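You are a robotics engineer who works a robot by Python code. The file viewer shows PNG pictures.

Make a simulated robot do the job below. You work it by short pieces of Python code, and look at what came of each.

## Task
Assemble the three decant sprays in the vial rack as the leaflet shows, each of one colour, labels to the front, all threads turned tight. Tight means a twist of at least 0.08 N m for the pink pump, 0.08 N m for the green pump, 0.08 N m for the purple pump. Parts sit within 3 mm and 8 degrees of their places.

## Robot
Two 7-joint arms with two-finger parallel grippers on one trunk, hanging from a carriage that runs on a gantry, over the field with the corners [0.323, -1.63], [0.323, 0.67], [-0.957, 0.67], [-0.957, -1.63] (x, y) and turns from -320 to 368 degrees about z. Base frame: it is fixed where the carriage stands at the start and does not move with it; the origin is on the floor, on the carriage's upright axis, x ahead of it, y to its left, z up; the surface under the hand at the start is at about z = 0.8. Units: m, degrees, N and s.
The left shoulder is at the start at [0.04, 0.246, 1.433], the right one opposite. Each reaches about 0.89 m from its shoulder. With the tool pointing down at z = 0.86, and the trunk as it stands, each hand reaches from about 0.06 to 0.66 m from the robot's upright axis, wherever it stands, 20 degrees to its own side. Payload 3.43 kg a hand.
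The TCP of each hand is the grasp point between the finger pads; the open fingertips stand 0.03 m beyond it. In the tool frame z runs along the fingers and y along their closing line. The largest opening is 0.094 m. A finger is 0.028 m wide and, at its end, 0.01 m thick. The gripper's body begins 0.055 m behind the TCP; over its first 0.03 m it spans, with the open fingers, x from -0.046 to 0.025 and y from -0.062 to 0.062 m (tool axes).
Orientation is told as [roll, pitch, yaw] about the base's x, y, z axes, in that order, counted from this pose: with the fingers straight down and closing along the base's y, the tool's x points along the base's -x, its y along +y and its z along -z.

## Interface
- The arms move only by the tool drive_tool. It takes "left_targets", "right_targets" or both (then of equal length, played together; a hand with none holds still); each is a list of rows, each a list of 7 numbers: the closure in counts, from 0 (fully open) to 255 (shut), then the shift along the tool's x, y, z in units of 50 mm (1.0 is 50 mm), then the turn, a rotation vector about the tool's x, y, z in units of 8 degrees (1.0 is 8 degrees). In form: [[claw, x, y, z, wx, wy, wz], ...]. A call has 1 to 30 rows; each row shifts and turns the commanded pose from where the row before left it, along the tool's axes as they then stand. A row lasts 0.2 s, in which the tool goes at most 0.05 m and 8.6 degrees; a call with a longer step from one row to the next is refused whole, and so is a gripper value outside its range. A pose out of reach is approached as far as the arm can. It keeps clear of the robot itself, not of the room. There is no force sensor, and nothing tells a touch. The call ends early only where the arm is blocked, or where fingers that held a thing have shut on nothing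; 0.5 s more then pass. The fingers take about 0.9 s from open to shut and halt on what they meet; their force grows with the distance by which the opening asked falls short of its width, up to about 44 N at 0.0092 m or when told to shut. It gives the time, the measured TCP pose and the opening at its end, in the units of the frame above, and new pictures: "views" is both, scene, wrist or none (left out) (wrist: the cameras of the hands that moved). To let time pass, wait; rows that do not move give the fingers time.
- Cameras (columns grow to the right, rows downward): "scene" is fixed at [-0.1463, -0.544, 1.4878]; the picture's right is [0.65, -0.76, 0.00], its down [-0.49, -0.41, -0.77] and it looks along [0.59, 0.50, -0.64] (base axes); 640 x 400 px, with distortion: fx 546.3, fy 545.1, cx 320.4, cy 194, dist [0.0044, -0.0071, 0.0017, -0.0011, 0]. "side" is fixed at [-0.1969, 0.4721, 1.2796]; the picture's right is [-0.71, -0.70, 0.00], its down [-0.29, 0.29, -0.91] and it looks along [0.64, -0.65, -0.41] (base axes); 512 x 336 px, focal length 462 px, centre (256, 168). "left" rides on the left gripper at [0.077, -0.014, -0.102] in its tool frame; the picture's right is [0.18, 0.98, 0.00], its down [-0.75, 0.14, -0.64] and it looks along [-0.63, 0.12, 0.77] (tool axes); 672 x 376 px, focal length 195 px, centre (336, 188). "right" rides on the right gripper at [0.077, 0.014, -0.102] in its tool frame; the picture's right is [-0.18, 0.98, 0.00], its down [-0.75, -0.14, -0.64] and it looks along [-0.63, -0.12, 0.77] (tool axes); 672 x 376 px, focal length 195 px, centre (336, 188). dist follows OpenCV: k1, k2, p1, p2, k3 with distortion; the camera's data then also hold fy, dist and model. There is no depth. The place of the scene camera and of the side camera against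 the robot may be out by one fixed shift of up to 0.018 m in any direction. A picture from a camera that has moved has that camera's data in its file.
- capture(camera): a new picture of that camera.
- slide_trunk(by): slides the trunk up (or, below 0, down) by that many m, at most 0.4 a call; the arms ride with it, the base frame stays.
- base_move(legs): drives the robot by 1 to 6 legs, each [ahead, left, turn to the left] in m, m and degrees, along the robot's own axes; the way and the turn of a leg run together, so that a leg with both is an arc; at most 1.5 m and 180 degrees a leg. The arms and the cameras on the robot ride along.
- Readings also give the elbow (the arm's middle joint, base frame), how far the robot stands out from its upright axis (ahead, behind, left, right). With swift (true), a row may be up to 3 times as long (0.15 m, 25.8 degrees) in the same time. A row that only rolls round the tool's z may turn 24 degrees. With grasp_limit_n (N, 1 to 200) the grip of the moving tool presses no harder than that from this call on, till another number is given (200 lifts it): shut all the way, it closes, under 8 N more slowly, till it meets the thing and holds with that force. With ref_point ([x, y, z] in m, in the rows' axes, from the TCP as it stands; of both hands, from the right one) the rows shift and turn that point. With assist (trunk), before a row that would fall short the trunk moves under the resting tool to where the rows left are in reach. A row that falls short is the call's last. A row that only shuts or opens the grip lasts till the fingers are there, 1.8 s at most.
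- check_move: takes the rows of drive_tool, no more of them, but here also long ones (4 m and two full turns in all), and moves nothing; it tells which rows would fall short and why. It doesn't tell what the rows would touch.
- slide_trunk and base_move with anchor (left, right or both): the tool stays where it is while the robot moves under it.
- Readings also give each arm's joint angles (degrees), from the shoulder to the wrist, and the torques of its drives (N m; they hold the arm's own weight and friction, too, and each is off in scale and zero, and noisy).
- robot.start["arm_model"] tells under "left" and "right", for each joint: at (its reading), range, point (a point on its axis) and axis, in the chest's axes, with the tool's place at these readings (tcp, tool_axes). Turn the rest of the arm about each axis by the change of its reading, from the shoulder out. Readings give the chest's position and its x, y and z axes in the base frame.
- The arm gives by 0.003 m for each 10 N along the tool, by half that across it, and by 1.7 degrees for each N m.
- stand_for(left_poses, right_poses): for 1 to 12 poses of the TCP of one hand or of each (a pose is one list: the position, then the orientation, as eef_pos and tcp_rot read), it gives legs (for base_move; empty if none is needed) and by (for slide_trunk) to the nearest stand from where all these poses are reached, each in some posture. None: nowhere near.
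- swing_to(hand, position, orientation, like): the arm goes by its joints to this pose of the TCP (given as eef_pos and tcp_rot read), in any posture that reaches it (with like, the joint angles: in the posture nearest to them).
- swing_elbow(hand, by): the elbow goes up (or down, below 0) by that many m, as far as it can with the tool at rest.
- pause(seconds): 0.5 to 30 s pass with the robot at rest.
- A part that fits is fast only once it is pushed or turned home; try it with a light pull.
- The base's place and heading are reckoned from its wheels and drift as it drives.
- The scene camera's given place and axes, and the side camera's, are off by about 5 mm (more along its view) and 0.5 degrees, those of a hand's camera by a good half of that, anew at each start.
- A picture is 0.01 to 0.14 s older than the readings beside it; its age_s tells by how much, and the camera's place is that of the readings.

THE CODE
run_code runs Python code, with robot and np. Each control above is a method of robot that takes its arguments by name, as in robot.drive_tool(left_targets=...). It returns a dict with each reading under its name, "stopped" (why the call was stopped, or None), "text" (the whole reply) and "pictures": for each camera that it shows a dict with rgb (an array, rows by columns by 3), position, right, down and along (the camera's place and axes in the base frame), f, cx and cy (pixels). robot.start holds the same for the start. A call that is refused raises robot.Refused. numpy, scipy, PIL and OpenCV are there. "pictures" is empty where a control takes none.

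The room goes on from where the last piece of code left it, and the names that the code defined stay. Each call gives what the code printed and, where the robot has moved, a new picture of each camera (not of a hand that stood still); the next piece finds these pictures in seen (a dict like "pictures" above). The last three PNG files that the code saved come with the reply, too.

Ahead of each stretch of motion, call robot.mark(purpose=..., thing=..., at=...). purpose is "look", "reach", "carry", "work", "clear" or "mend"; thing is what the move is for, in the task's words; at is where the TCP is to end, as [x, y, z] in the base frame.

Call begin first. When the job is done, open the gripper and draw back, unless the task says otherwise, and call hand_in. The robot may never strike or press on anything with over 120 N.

Request:
begin()

```text
The code runs in /workdir/runs/start0.
time: 0.0
left_eef_pos: [0.5345, -0.0097, 1.0949]
left_tcp_rot: [0.0, 0.0, 0.0]
left_gripper_width: 0.0937
left_joint angles: [32.2, -12.1, -29.4, 79.8, 15.2, -114.2, 17.1]
left_joint torques: [17.6, -8.22, 2.91, 9.77, -0.01, -0.42, 0.1]
left_elbow: [0.236, 0.1587, 1.1688]
right_eef_pos: [0.4153, -0.3339, 1.1048]
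right_tcp_rot: [0.0, 0.0, 0.0]
right_gripper_width: 0.0943
right_joint angles: [82.1, 63.2, -91.3, 112.6, -83.6, -6.5, 139.1]
right_joint torques: [13.11, 0.95, 8.94, 1.24, 0.03, 0.15, 0.02]
right_elbow: [0.2192, -0.537, 1.4083]
trunk travel left (down, up): [-0.666, 0.115]
robot x, y, heading: [-0.0024, -0.0024, 0.3]
stands out: [0.583, 0.094, 0.314, 0.606]
chest position: [-0.0002, 0.0004, 1.4324]
chest axes: [[1.0, 0.0, 0.0], [0.0, 1.0, 0.0], [0.0, 0.0, 1.0]]
at 0 s; pictures: scene, right, left, side
```

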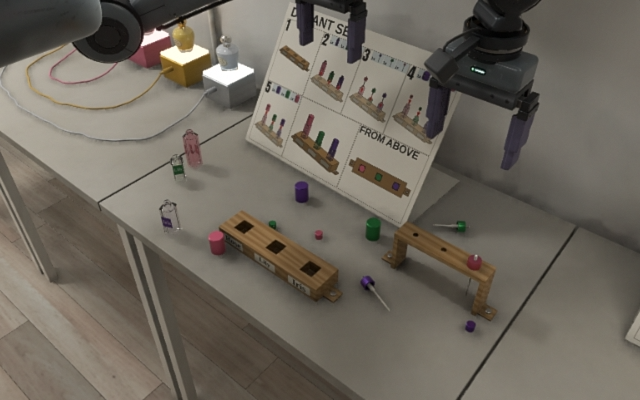

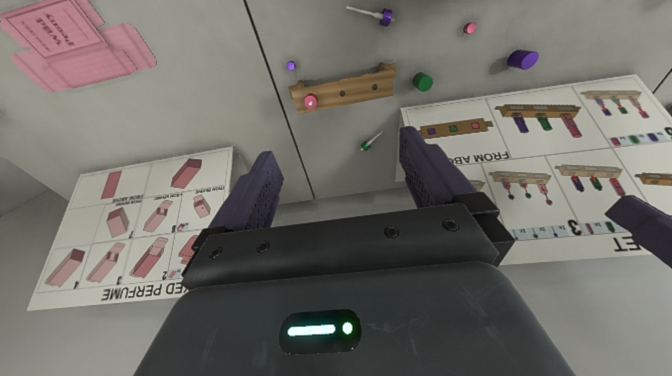

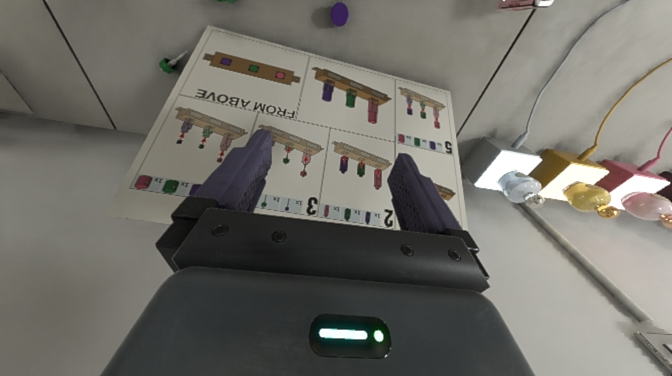

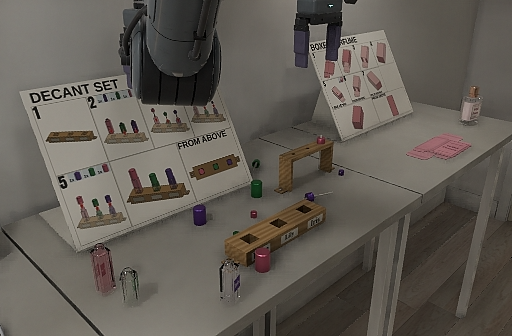

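```python
import numpy as np, cv2, pickle
from PIL import Image
S=robot.start
print(S.keys())
for k,v in S['pictures'].items():
    print(k,{a:b for a,b in v.items() if a!='rgb'})
print(S['arm_model'])
def crop(p,box,s,name,rot=False):
    im=Image.fromarray(p['rgb'] if isinstance(p,dict) else p).crop(box)
    im=im.resize((int(im.width*s),int(im.height*s)),Image.LANCZOS)
    if rot: im=im.rotate(180)
    im.save(name)
P0=S['pictures']
crop(P0['scene'],(230,0,470,230),5,'a.png')
crop(P0['left'],(110,10,480,240),4,'b.png',True)
crop(P0['side'],(10,60,270,260),5,'c.png')
```

```text
dict_keys(['stopped', 'text', 'time', 'left_eef_pos', 'left_tcp_rot', 'left_gripper_width', 'left_joint angles', 'left_joint torques', 'left_elbow', 'right_eef_pos', 'right_tcp_rot', 'right_gripper_width', 'right_joint angles', 'right_joint torques', 'right_elbow', 'trunk travel left (down, up)', 'robot x, y, heading', 'stands out', 'chest position', 'chest axes', 'pictures', 'arm_model'])
scene {'position': array([-0.1463, -0.544 ,  1.4878]), 'right': array([ 0.6469, -0.7625,  0.    ]), 'down': array([-0.4865, -0.4127, -0.77  ]), 'along': array([ 0.5872,  0.4982, -0.638 ]), 'f': 546.3, 'cx': 320.4, 'cy': 194.0, 'fy': 545.1, 'dist': array([ 0.0044, -0.0071,  0.0017, -0.0011,  0.    ]), 'model': 'radial', 'age_s': 0.025}
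right {'position': array([ 0.3384, -0.3202,  1.2074]), 'right': array([1.855e-01, 9.827e-01, 6.000e-04]), 'down': array([ 0.7532, -0.1426,  0.6422]), 'along': array([ 0.6311, -0.1187, -0.7666]), 'f': 194.7, 'cx': 336.0, 'cy': 188.0, 'age_s': 0.037}
left {'position': array([ 0.4577, -0.0246,  1.1965]), 'right': array([-1.844e-01,  9.828e-01, -1.000e-04]), 'down': array([0.7533, 0.1413, 0.6423]), 'along': array([ 0.6314,  0.1184, -0.7665]), 'f': 194.7, 'cx': 336.0, 'cy': 188.0, 'age_s': 0.03}
side {'position': array([-0.1969,  0.4721,  1.2796]), 'right': array([-0.7123, -0.7019,  0.    ]), 'down': array([-0.2867,  0.291 , -0.9128]), 'along': array([ 0.6407, -0.6501, -0.4085]), 'f': 461.6, 'cx': 256.0, 'cy': 168.0, 'age_s': 0.03}
{'left': {'at': [32.19, -12.07, -29.4, 79.79, 15.17, -114.2, 17.13], 'range': [[-66.0, 170.0], [-23.0, 147.0], [-147.0, 147.0], [2.0, 144.0], [-84.0, 84.0], [-115.0, 115.0], [-172.0, 172.0]], 'point': [[0.04, 0.1732, 0.0], [0.04, 0.2462, 0.0], [0.093, 0.2249, -0.0841], [0.2379, 0.1603, -0.2631], [0.4664, 0.0123, -0.1797], [0.5345, -0.0087, -0.1476], [0.5345, -0.0087, -0.2026]], 'axis': [[0.0, -1.0, 0.0], [0.8462, 0.0, 0.5328], [-0.521, 0.2091, 0.8275], [-0.5124, -0.852, -0.1073], [-0.3918, 0.1207, 0.9121], [-0.2946, -0.9556, 0.0], [0.0, 0.0, 1.0]], 'slides': [False, False, False, False, False, False, False], 'tcp': [0.5345, -0.0087, -0.3376], 'tool_axes': [[-1.0, 0.0, 0.0], [0.0, 1.0, 0.0], [0.0, 0.0, -1.0]]}, 'right': {'at': [82.14, 63.24, -91.34, 112.65, -83.65, -6.46, 139.14], 'range': [[-66.0, 170.0], [-23.0, 147.0], [-147.0, 147.0], [2.0, 144.0], [-84.0, 84.0], [-115.0, 115.0], [-172.0, 172.0]], 'point': [[0.04, -0.1732, 0.0], [0.04, -0.2462, 0.0], [0.0853, -0.3369, -0.0062], [0.2187, -0.5346, -0.0254], [0.4237, -0.34, -0.0601], [0.417, -0.3343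, -0.1378], [0.417, -0.3343, -0.1928]], 'axis': [[0.0, -1.0, 0.0], [-0.1367, 0.0, -0.9906], [0.4461, -0.8929, -0.0616], [0.1574, 0.0105, 0.9875], [0.751, -0.6506, -0.1127], [0.6548, 0.7558, -0.0004], [-0.0005, -0.0001, -1.0]], 'slides': [False, False, False, False, False, False, False], 'tcp': [0.4169, -0.3343, -0.3278], 'tool_axes': [[-1.0, 0.0008, 0.0005], [0.0008, 1.0, -0.0001], [-0.0005, -0.0001, -1.0]]}}
at 0 s; pictures: a.png, b.png, c.png
```

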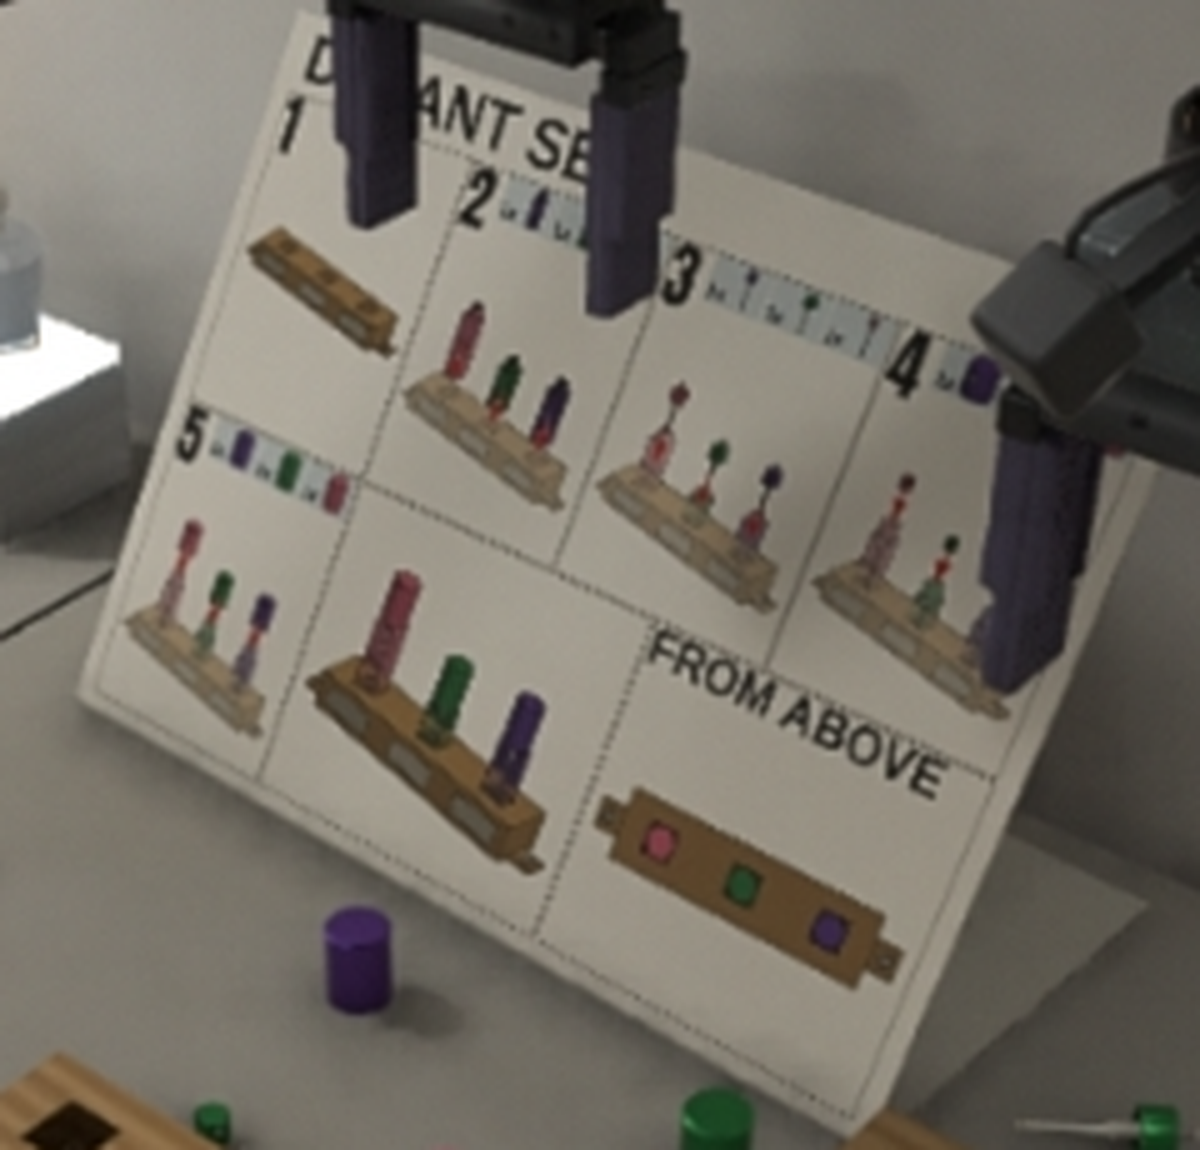

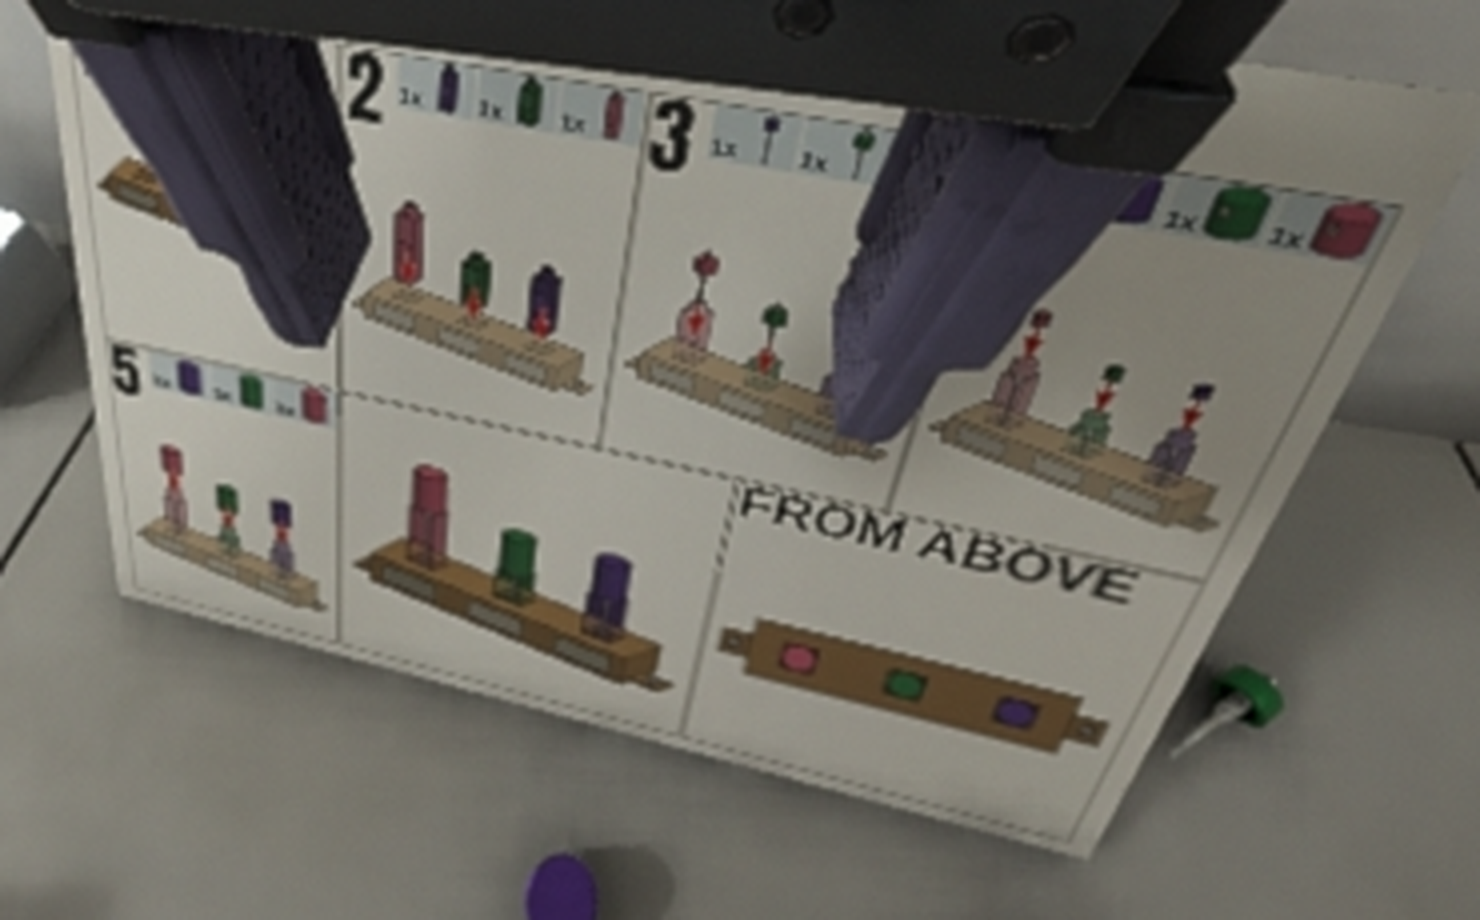

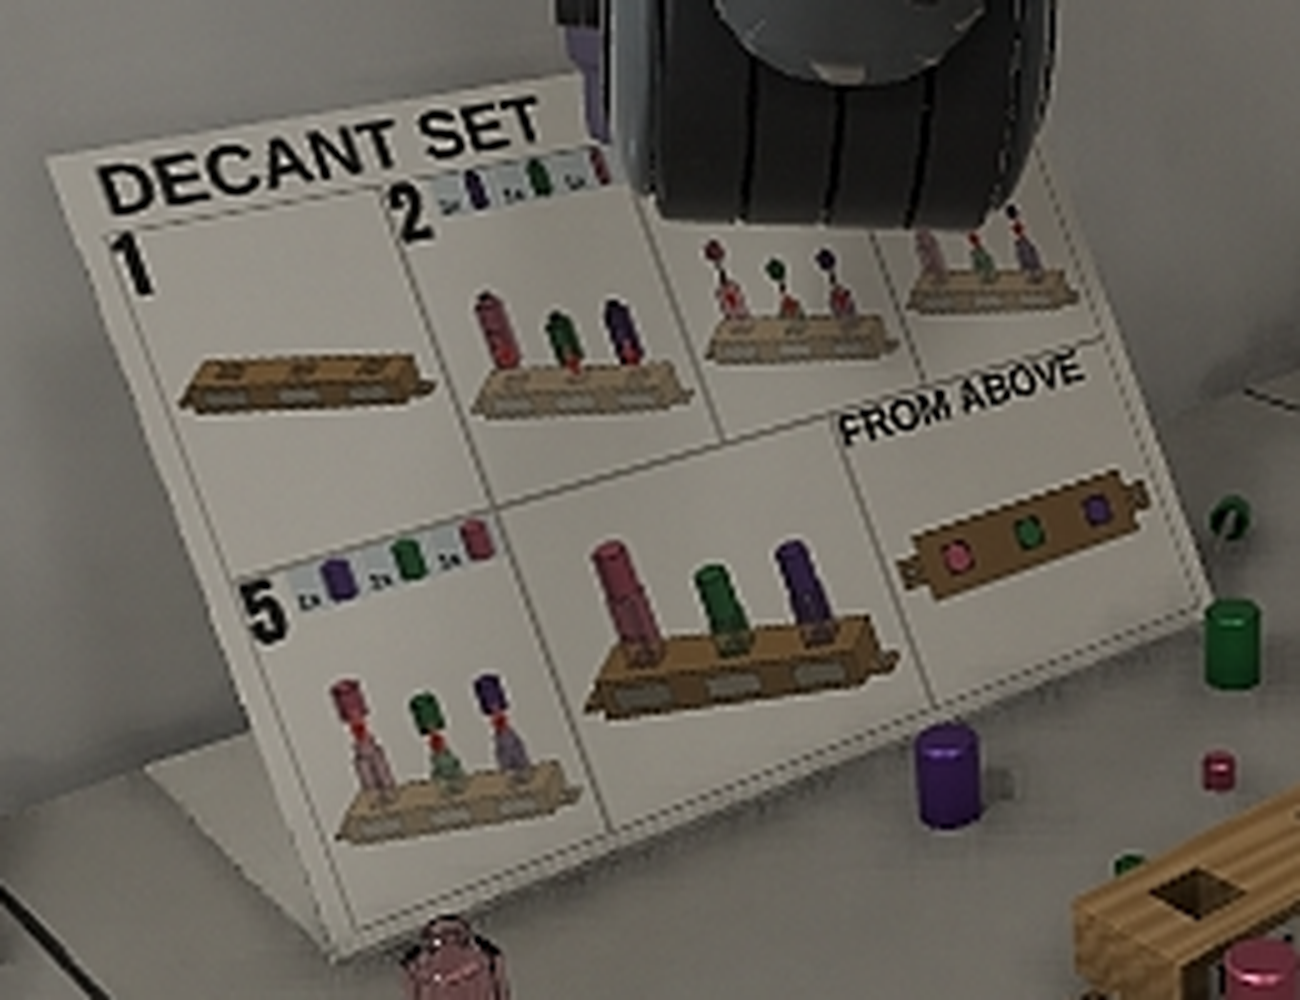

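```python
def avg(cam,n=6):
    ims=[];p=None
    for i in range(n):
        r=robot.capture(camera=cam); p=r['pictures'][cam]; ims.append(p['rgb'].astype(float))
    q=dict(p); q['rgb']=np.clip(np.mean(ims,0)+.5,0,255).astype(np.uint8); q['sd']=np.std(ims,0).mean()
    return q
A={c:avg(c,4) for c in ['scene','side']}
print([A[c]['sd'] for c in A])
def crop(p,box,s,name,rot=False,gain=1.0):
    a=p['rgb'] if isinstance(p,dict) else p
    im=Image.fromarray(np.clip(a*gain,0,255).astype(np.uint8)).crop(box)
    im=im.resize((int(im.width*s),int(im.height*s)),Image.BICUBIC)
    if rot: im=im.rotate(180)
    im.save(name)
crop(A['scene'],(140,115,350,315),6,'a.png',gain=1.4)
crop(A['scene'],(330,195,520,345),7,'b.png',gain=1.4)
crop(A['side'],(80,125,360,320),5,'c.png',gain=1.4)
```

```text
[np.float64(0.6114185221432364), np.float64(0.6024355316037387)]
at 0 s; pictures: a.png, b.png, c.png
```

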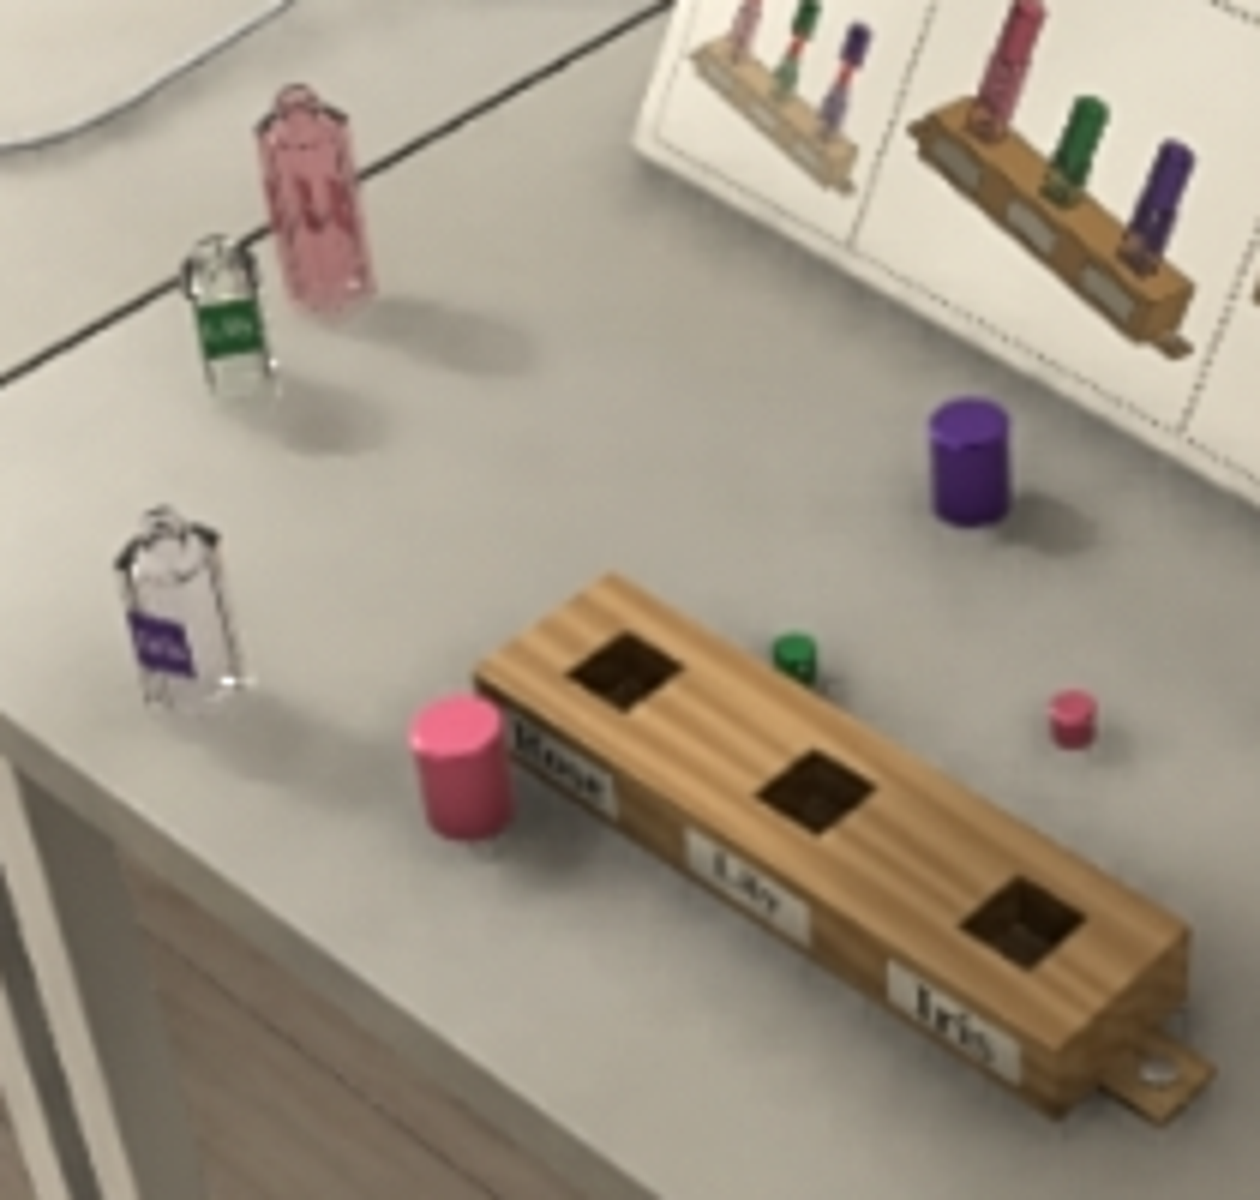

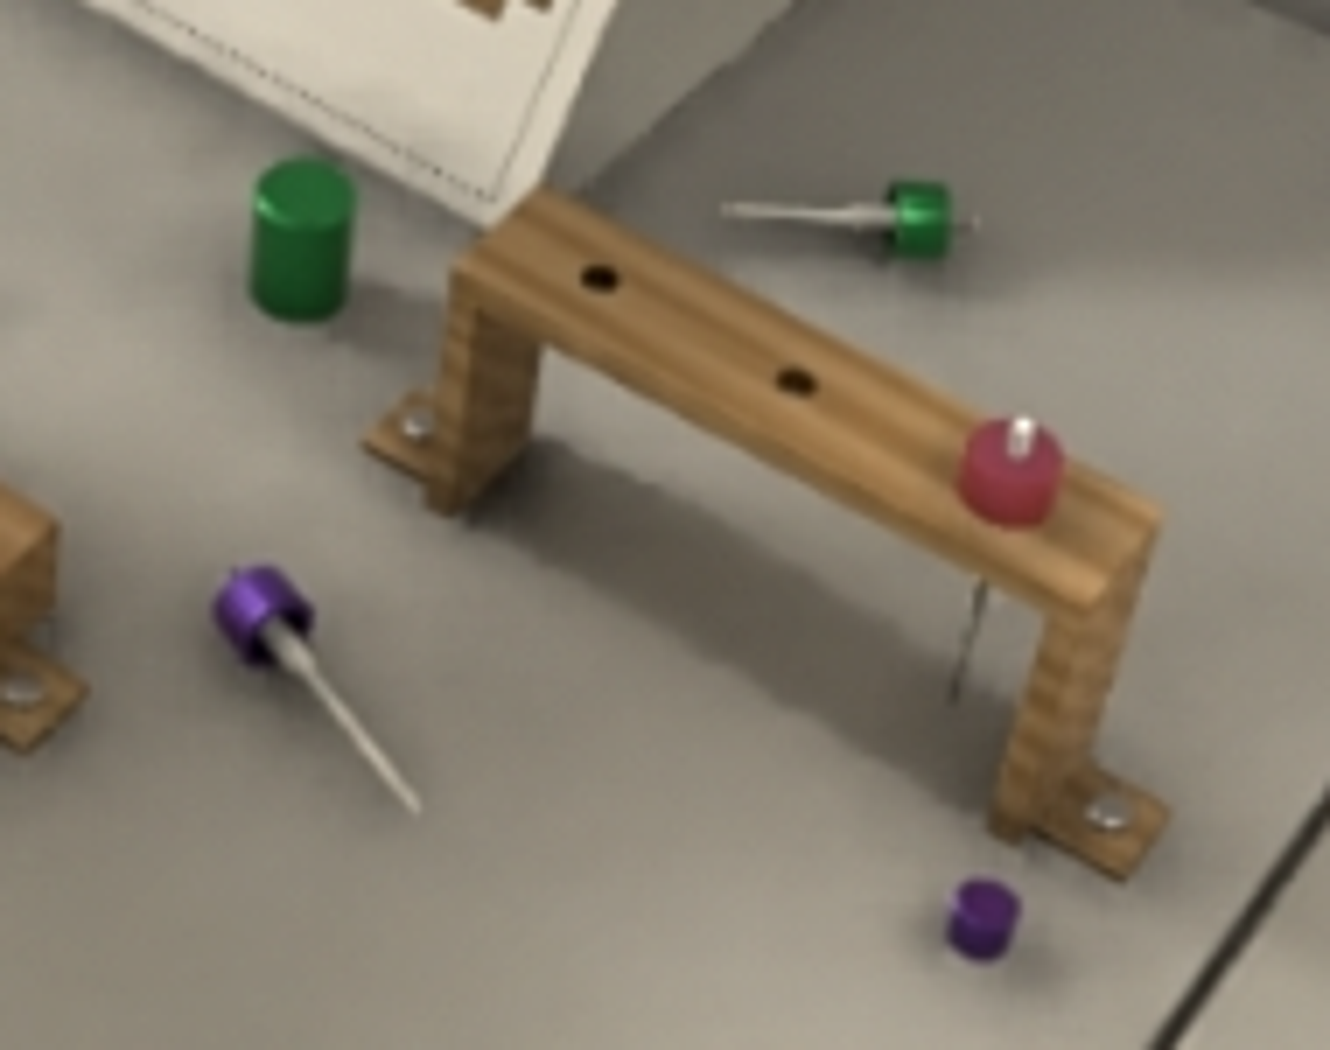

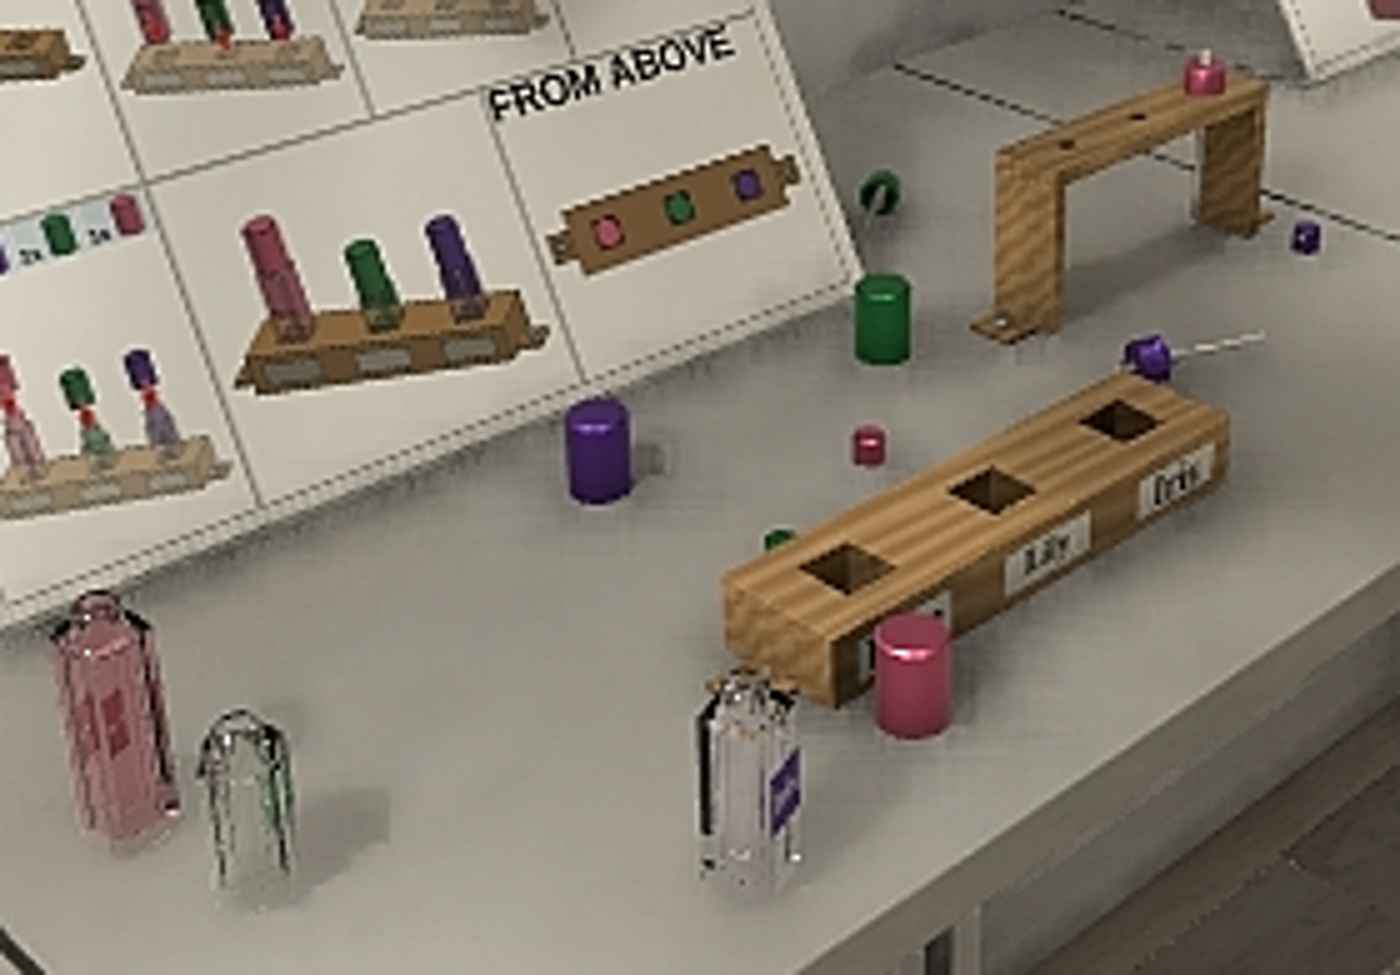

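```python
A['left']=avg('left',4);A['right']=avg('right',4)
crop(A['right'],(270,0,560,170),5,'a.png',gain=1.3)
crop(A['left'],(140,0,580,110),3.5,'b.png',gain=1.3)
crop(A['scene'],(150,120,215,240),11,'c.png',gain=1.4)
```

```text
at 0 s; pictures: a.png, b.png, c.png
```

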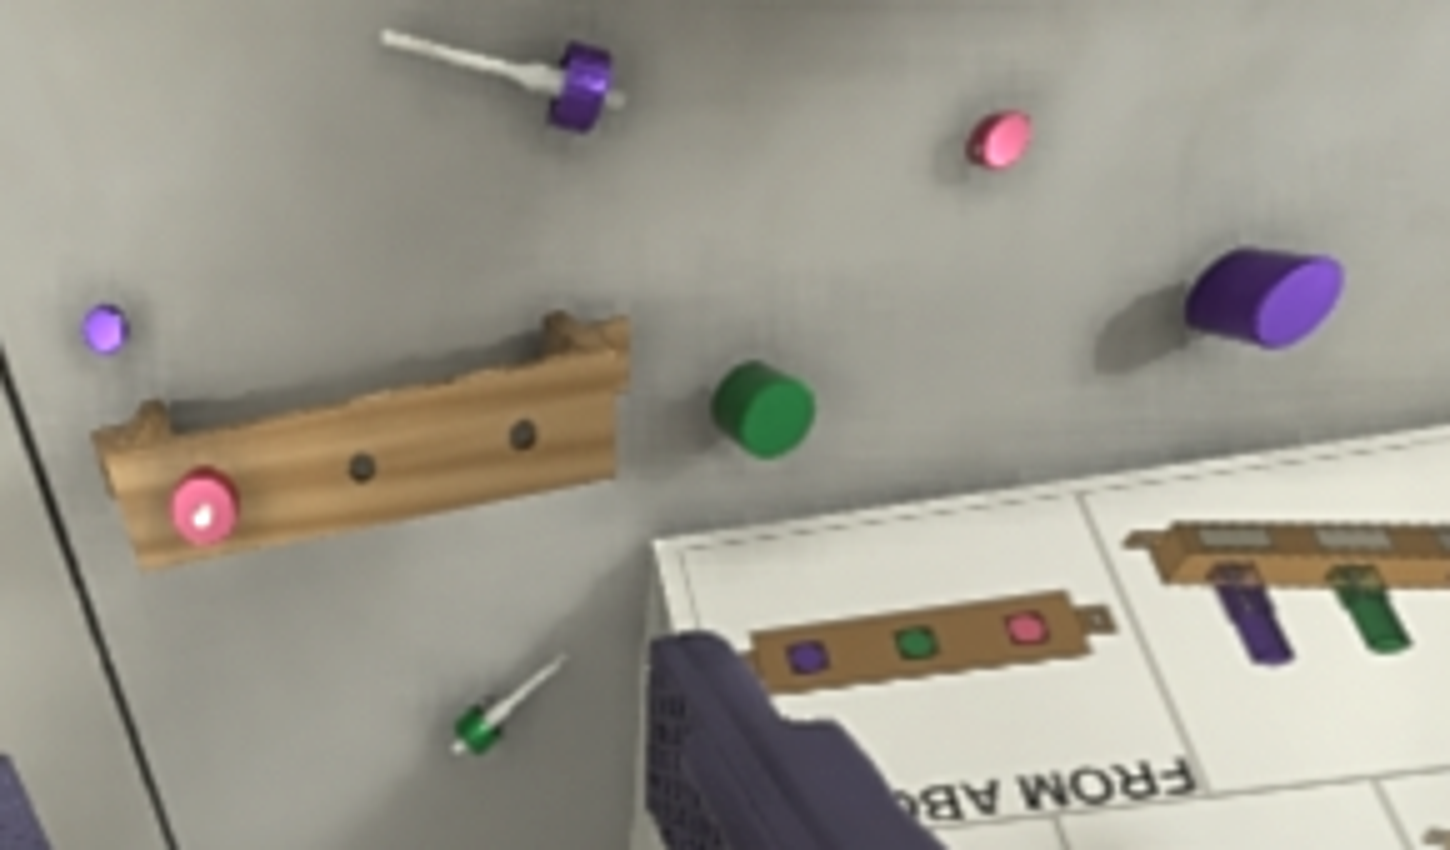

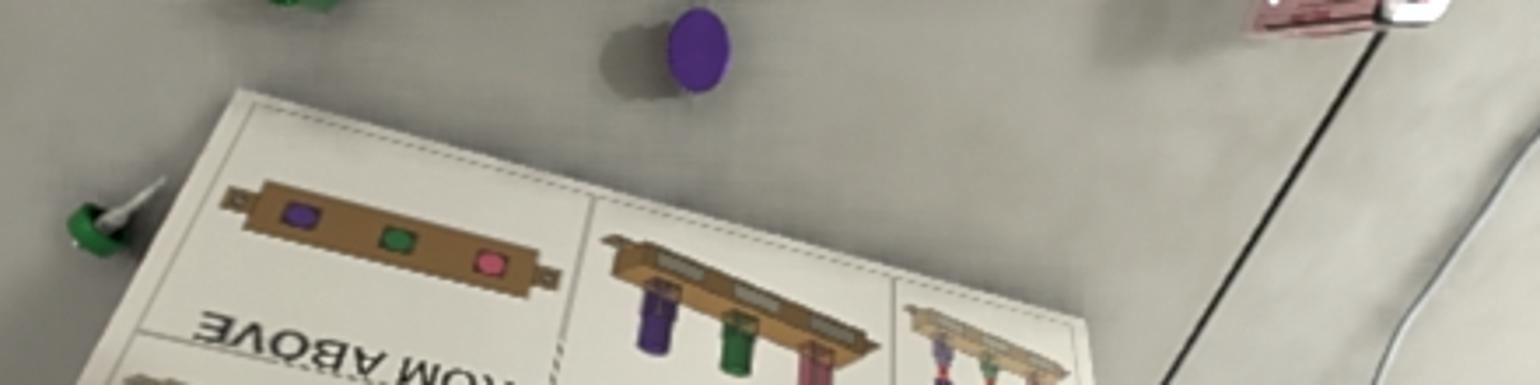

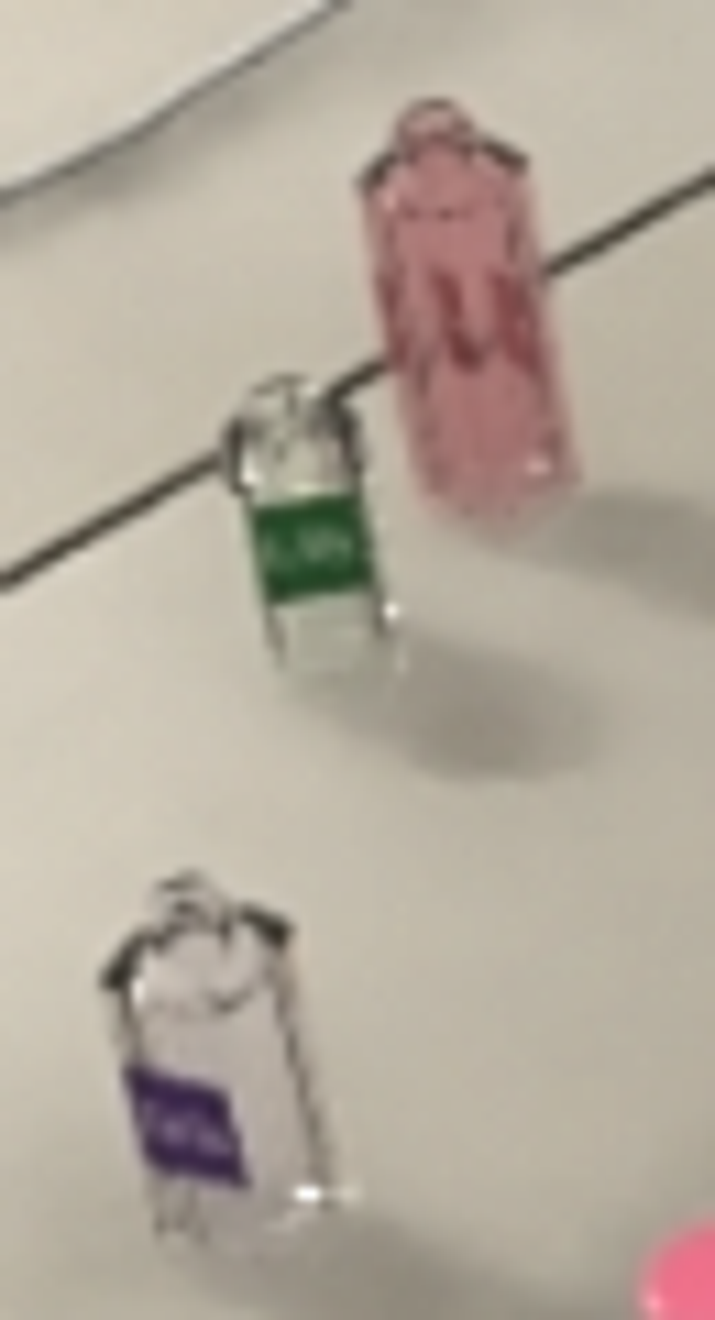

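```python
from scipy.spatial.transform import Rotation as Rot, Slerp
from scipy.optimize import least_squares
np.set_printoptions(precision=4,suppress=True,linewidth=160)
R0=np.diag([-1.,1,-1])
def rpy2R(r): return Rot.from_euler('xyz',r,degrees=True).as_matrix()@R0
def R2rpy(R): return Rot.from_matrix(R@R0.T).as_euler('xyz',degrees=True)
CORR={c:np.zeros(6) for c in ['scene','side','left','right']}  # in camera axes
def campose(p,cam,corr=None):
    c=(corr or CORR)[cam]
    R=np.stack([p['right'],p['down'],p['along']],1)
    u,s,vt=np.linalg.svd(R);R=u@vt
    return np.array(p['position'])+R@c[:3], R@Rot.from_rotvec(c[3:]).as_matrix()
def proj(p,cam,X,corr=None):
    t,R=campose(p,cam,corr); Y=(np.atleast_2d(X)-t)@R
    x=Y[:,0]/Y[:,2];y=Y[:,1]/Y[:,2]
    if 'dist' in p and p['dist'] is not None:
        k1,k2,p1,p2,k3=p['dist'];r2=x*x+y*y;k=1+k1*r2+k2*r2**2+k3*r2**3
        x,y=x*k+2*p1*x*y+p2*(r2+2*x*x),y*k+p1*(r2+2*y*y)+2*p2*x*y
    return np.stack([p['f']*x+p['cx'],p.get('fy',p['f'])*y+p['cy']],1)
def ray(p,cam,uv,corr=None):
    t,R=campose(p,cam,corr)
    K=np.array([[p['f'],0,p['cx']],[0,p.get('fy',p['f']),p['cy']],[0,0,1.]])
    d=np.array(p['dist'],float) if p.get('dist') is not None else np.zeros(5)
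    xy=cv2.undistortPoints(np.array([[uv]],float),K,d)[0,0]
    v=R@np.array([xy[0],xy[1],1]);return t,v/np.linalg.norm(v)
def onz(p,cam,uv,z):
    t,v=ray(p,cam,uv);return t+v*(z-t[2])/v[2]
V={'scene0':(A['scene'],'scene'),'side0':(A['side'],'side'),'left0':(A['left'],'left'),'right0':(A['right'],'right')}
OBS=[]
def add(view,o,s,d,sig=0.5):
    for k,uv in d.items(): OBS.append((view,k,np.array(uv)/s+np.array(o),sig))
add('scene0',(140,115),6,dict(capU=(970,424),capP=(457,727),butP=(1073,708),butG=(795,648),rBL=(613,571),rFL=(472,670),rFR=(1058,1047),rBR=(1190,928),
 h1BL=(626,630),h1BR=(684,666),h1FR=(625,713),h1FL=(567,675),h2BL=(815,749),h2BR=(877,789),h2FR=(818,836),h2FL=(755,795),h3BL=(1023,877),h3BR=(1087,919),h3FR=(1027,971),h3FL=(959,926),vP=(297,97),vG=(213,248),vU=(163,520)))
add('scene0',(330,195),7,dict(capG=(305,192),s1=(600,277),s2=(796,381),stemP=(1023,423),butU=(985,903),tipU=(418,810),tipG=(722,209),stemG=(977,222)))
add('scene0',(230,0),5,dict(lP=(660,843),lG=(742,886),lU=(829,932)))
add('side0',(80,125),5,dict(capU=(597,415),capG=(882,287),capP=(912,635),butP=(869,435),butG=(780,540),butU=(1306,229),rBL=(722,577),rFL=(834,637),rFR=(1230,412),rBR=(1123,372),
 h1BL=(799,568),h1BR=(846,544),h1FR=(896,567),h1FL=(848,594),h2BL=(947,489),h2BR=(990,466),h2FR=(1038,489),h2FL=(996,514),h3BL=(1077,420),h3BR=(1116,400),h3FR=(1163,421),h3FL=(1125,442),
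 s1=(1067,144),s2=(1138,117),stemP=(1205,52),tipU=(1264,337),vP=(98,601),vG=(240,722),vU=(745,680),lP=(608,232),lG=(679,207),lU=(748,185)))
add('right0',(270,0),5,dict(capU=(1297,301),capG=(770,417),butP=(1005,138),butU=(103,330),s1=(523,435),s2=(362,467),stemP=(202,517),tipU=(383,37),tipG=(567,657),stemG=(456,749),lU=(808,657),lG=(916,643),lP=(1026,628),lBR=(654,542)))
add('left0',(140,0),3.5,dict(capU=(699,52),lBR=(240,88),tipG=(165,179),lU=(301,215),lG=(398,240),lP=(491,264),lBL=(1086,319)))
add('scene0',(140,115),6,dict(lBL=(634,148)),1.0)
def tri(obs):
    M=np.zeros((3,3));b=np.zeros(3)
    for view,uv in obs:
        t,v=ray(*V[view],uv);Q=np.eye(3)-np.outer(v,v);M+=Q;b+=Q@t
    return np.linalg.solve(M,b)
PT={}
def bundle(verbose=True):
    global CORR
    names=sorted({o[1] for o in OBS if sum(q[1]==o[1] for q in OBS)>1})
    cams=['scene','side','left','right']
    X0=np.array([tri([(o[0],o[2]) for o in OBS if o[1]==n]) for n in names])
    byv={}
    for o in OBS:
        if o[1] in names: byv.setdefault(o[0],[]).append(o)
    def res(x,show=False):
        corr={c:x[6*i:6*i+6] for i,c in enumerate(cams)};X=x[24:].reshape(-1,3);r=[]
        for v,os in byv.items():
            e=(proj(*V[v],X[[names.index(o[1]) for o in os]],corr)-np.array([o[2] for o in os]))
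            if show:
                print(v,'rms',np.sqrt((e**2).mean()).round(2),[(o[1],ee.round(1).tolist()) for o,ee in zip(os,e) if np.abs(ee).max()>0.9])
            r.append((e/np.array([o[3] for o in os])[:,None]).ravel())
        for c in cams:
            sp,sr=(0.010,np.radians(.5)) if c in('scene','side') else (0.002,np.radians(.25))
            r.append(corr[c][:3]/sp);r.append(corr[c][3:]/sr)
        return np.concatenate(r)
    x0=np.concatenate([np.concatenate([CORR[c] for c in cams]),X0.ravel()])
    s=least_squares(res,x0,loss='soft_l1',f_scale=2,x_scale=0.001)
    for i,c in enumerate(cams): CORR[c]=s.x[6*i:6*i+6]
    for n,X in zip(names,s.x[24:].reshape(-1,3)): PT[n]=X
    res(s.x,True)
    for c in cams: print(c,CORR[c][:3]*1000,np.degrees(CORR[c][3:]))
    if verbose:
        for n in names: print(n,PT[n])
bundle()
```

```text
scene0 rms 0.15 []
side0 rms 0.11 []
right0 rms 0.24 [('capG', [1.0, 0.3])]
left0 rms 0.12 []
scene [ 9.8244 12.4385  4.6094] [-0.2378  0.407   0.2156]
side [3.0101 2.2938 0.6687] [ 0.0671 -0.2008 -0.513 ]
left [ 1.1052 -1.1019 -0.3994] [0.1148 0.0882 0.1016]
right [-0.1889  1.6935  0.1167] [-0.1704 -0.0861  0.1713]
butG [ 0.351  -0.0318  0.8109]
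butP [ 0.3843 -0.1119  0.811 ]
butU [ 0.3797 -0.4081  0.8118]
capG [ 0.4471 -0.1831  0.8326]
capP [0.2505 0.0007 0.833 ]
capU [ 0.4439 -0.0197  0.8326]
h1BL [ 0.3109 -0.0039  0.8297]
h1BR [ 0.3111 -0.0273  0.8293]
h1FL [ 0.2868 -0.0047  0.8297]
h1FR [ 0.2867 -0.0286  0.8299]
h2BL [ 0.3104 -0.0799  0.8303]
h2BR [ 0.3101 -0.1037  0.8304]
h2FL [ 0.2861 -0.08    0.8304]
h2FR [ 0.2862 -0.1039  0.8307]
h3BL [ 0.311  -0.1558  0.8299]
h3BR [ 0.3101 -0.1789  0.8304]
h3FL [ 0.2861 -0.1549  0.8307]
h3FR [ 0.286  -0.1787  0.8306]
lBL [0.5088 0.2011 0.8066]
lBR [ 0.4922 -0.2162  0.8044]
lG [ 0.527  -0.134   0.8606]
lP [ 0.5289 -0.0952  0.8602]
lU [ 0.5252 -0.173   0.8603]
rBL [0.3269 0.0184 0.8288]
rBR [ 0.3253 -0.2013  0.8295]
rFL [0.2707 0.0174 0.8302]
rFR [ 0.2708 -0.2019  0.8318]
s1 [ 0.4233 -0.2763  0.8809]
s2 [ 0.423  -0.3261  0.8807]
stemG [ 0.568  -0.3056  0.8108]
stemP [ 0.423  -0.3758  0.9007]
tipG [ 0.5318 -0.2539  0.8109]
tipU [ 0.3244 -0.3012  0.81  ]
vG [0.3323 0.203  0.8589]
vP [0.3838 0.2179 0.8841]
vU [0.2298 0.0936 0.8717]
at 0 s; pictures: none, as the robot has not moved
```

```python
from PIL import ImageDraw
def view(p,cam,center,half,s,segs=(),pts=(),gain=1.3,uv=None,grid=False):
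    c=proj(p,cam,center)[0] if uv is None else np.array(uv)
    hx,hy=(half,half) if np.isscalar(half) else half
    x0,y0=int(round(c[0]-hx)),int(round(c[1]-hy))
    im=Image.fromarray(np.clip(p['rgb']*gain,0,255).astype(np.uint8)).crop((x0,y0,x0+2*hx,y0+2*hy)).resize((2*hx*s,2*hy*s),Image.BICUBIC)
    d=ImageDraw.Draw(im)
    for sg in segs:
        q=(proj(p,cam,np.array(sg))-[x0,y0])*s
        d.line([tuple(a) for a in q],fill=(0,255,255),width=1)
    for X in pts:
        q=(proj(p,cam,X)[0]-[x0,y0])*s
        d.line([q[0]-4,q[1],q[0]+4,q[1]],fill=(255,0,0));d.line([q[0],q[1]-4,q[0],q[1]+4],fill=(255,0,0))
    d.text((3,3),f'{cam} o=({x0},{y0}) s={s}',fill=(255,255,0))
    im.info['o']=(x0,y0)
    return im
def hcat(ims,name):
    W=sum(i.width for i in ims);H=max(i.height for i in ims);o=Image.new('RGB',(W,H));x=0
    for i in ims:
        o.paste(i,(x,0));print(name,'x',x,'o',i.info.get('o'));x+=i.width
    o.save(name)
def Rz(a): return Rot.from_euler('z',a,degrees=True).as_matrix()
def box(c,yaw,w,z0,z1,d=None):
    d=d or w
    q=[np.array([c[0],c[1],0])+Rz(yaw)@np.array([a*d/2,b*w/2,0]) for a,b in[(1,1),(1,-1),(-1,-1),(-1,1),(1,1)]]
    return [[a+[0,0,z0] for a in q],[a+[0,0,z1] for a in q]]+[[a+[0,0,z0],a+[0,0,z1]] for a in q[:4]]
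def circ(c,r,ax=(0,0,1),n=40):
    ax=np.array(ax,float);ax/=np.linalg.norm(ax);u=np.cross(ax,[1,0,0] if abs(ax[0])<.9 else [0,1,0]);u/=np.linalg.norm(u);v=np.cross(ax,u)
    return [np.array(c)+r*(np.cos(t)*u+np.sin(t)*v) for t in np.linspace(0,2*np.pi,n)]
for n,f in zip(['vP','vG','vU'],'abc'):
    c=PT[n].copy();c[2]=(c[2]+.8)/2
    hcat([view(A['scene'],'scene',c,(16,24),20),view(A['side'],'side',c,(20,30),16)],f+'.png')
```

```text
a.png x 0 o (177, 125)
a.png x 640 o (83, 238)
b.png x 0 o (162, 144)
b.png x 640 o (110, 256)
c.png x 0 o (155, 193)
c.png x 640 o (209, 251)
at 0 s; pictures: a.png, b.png, c.png
```

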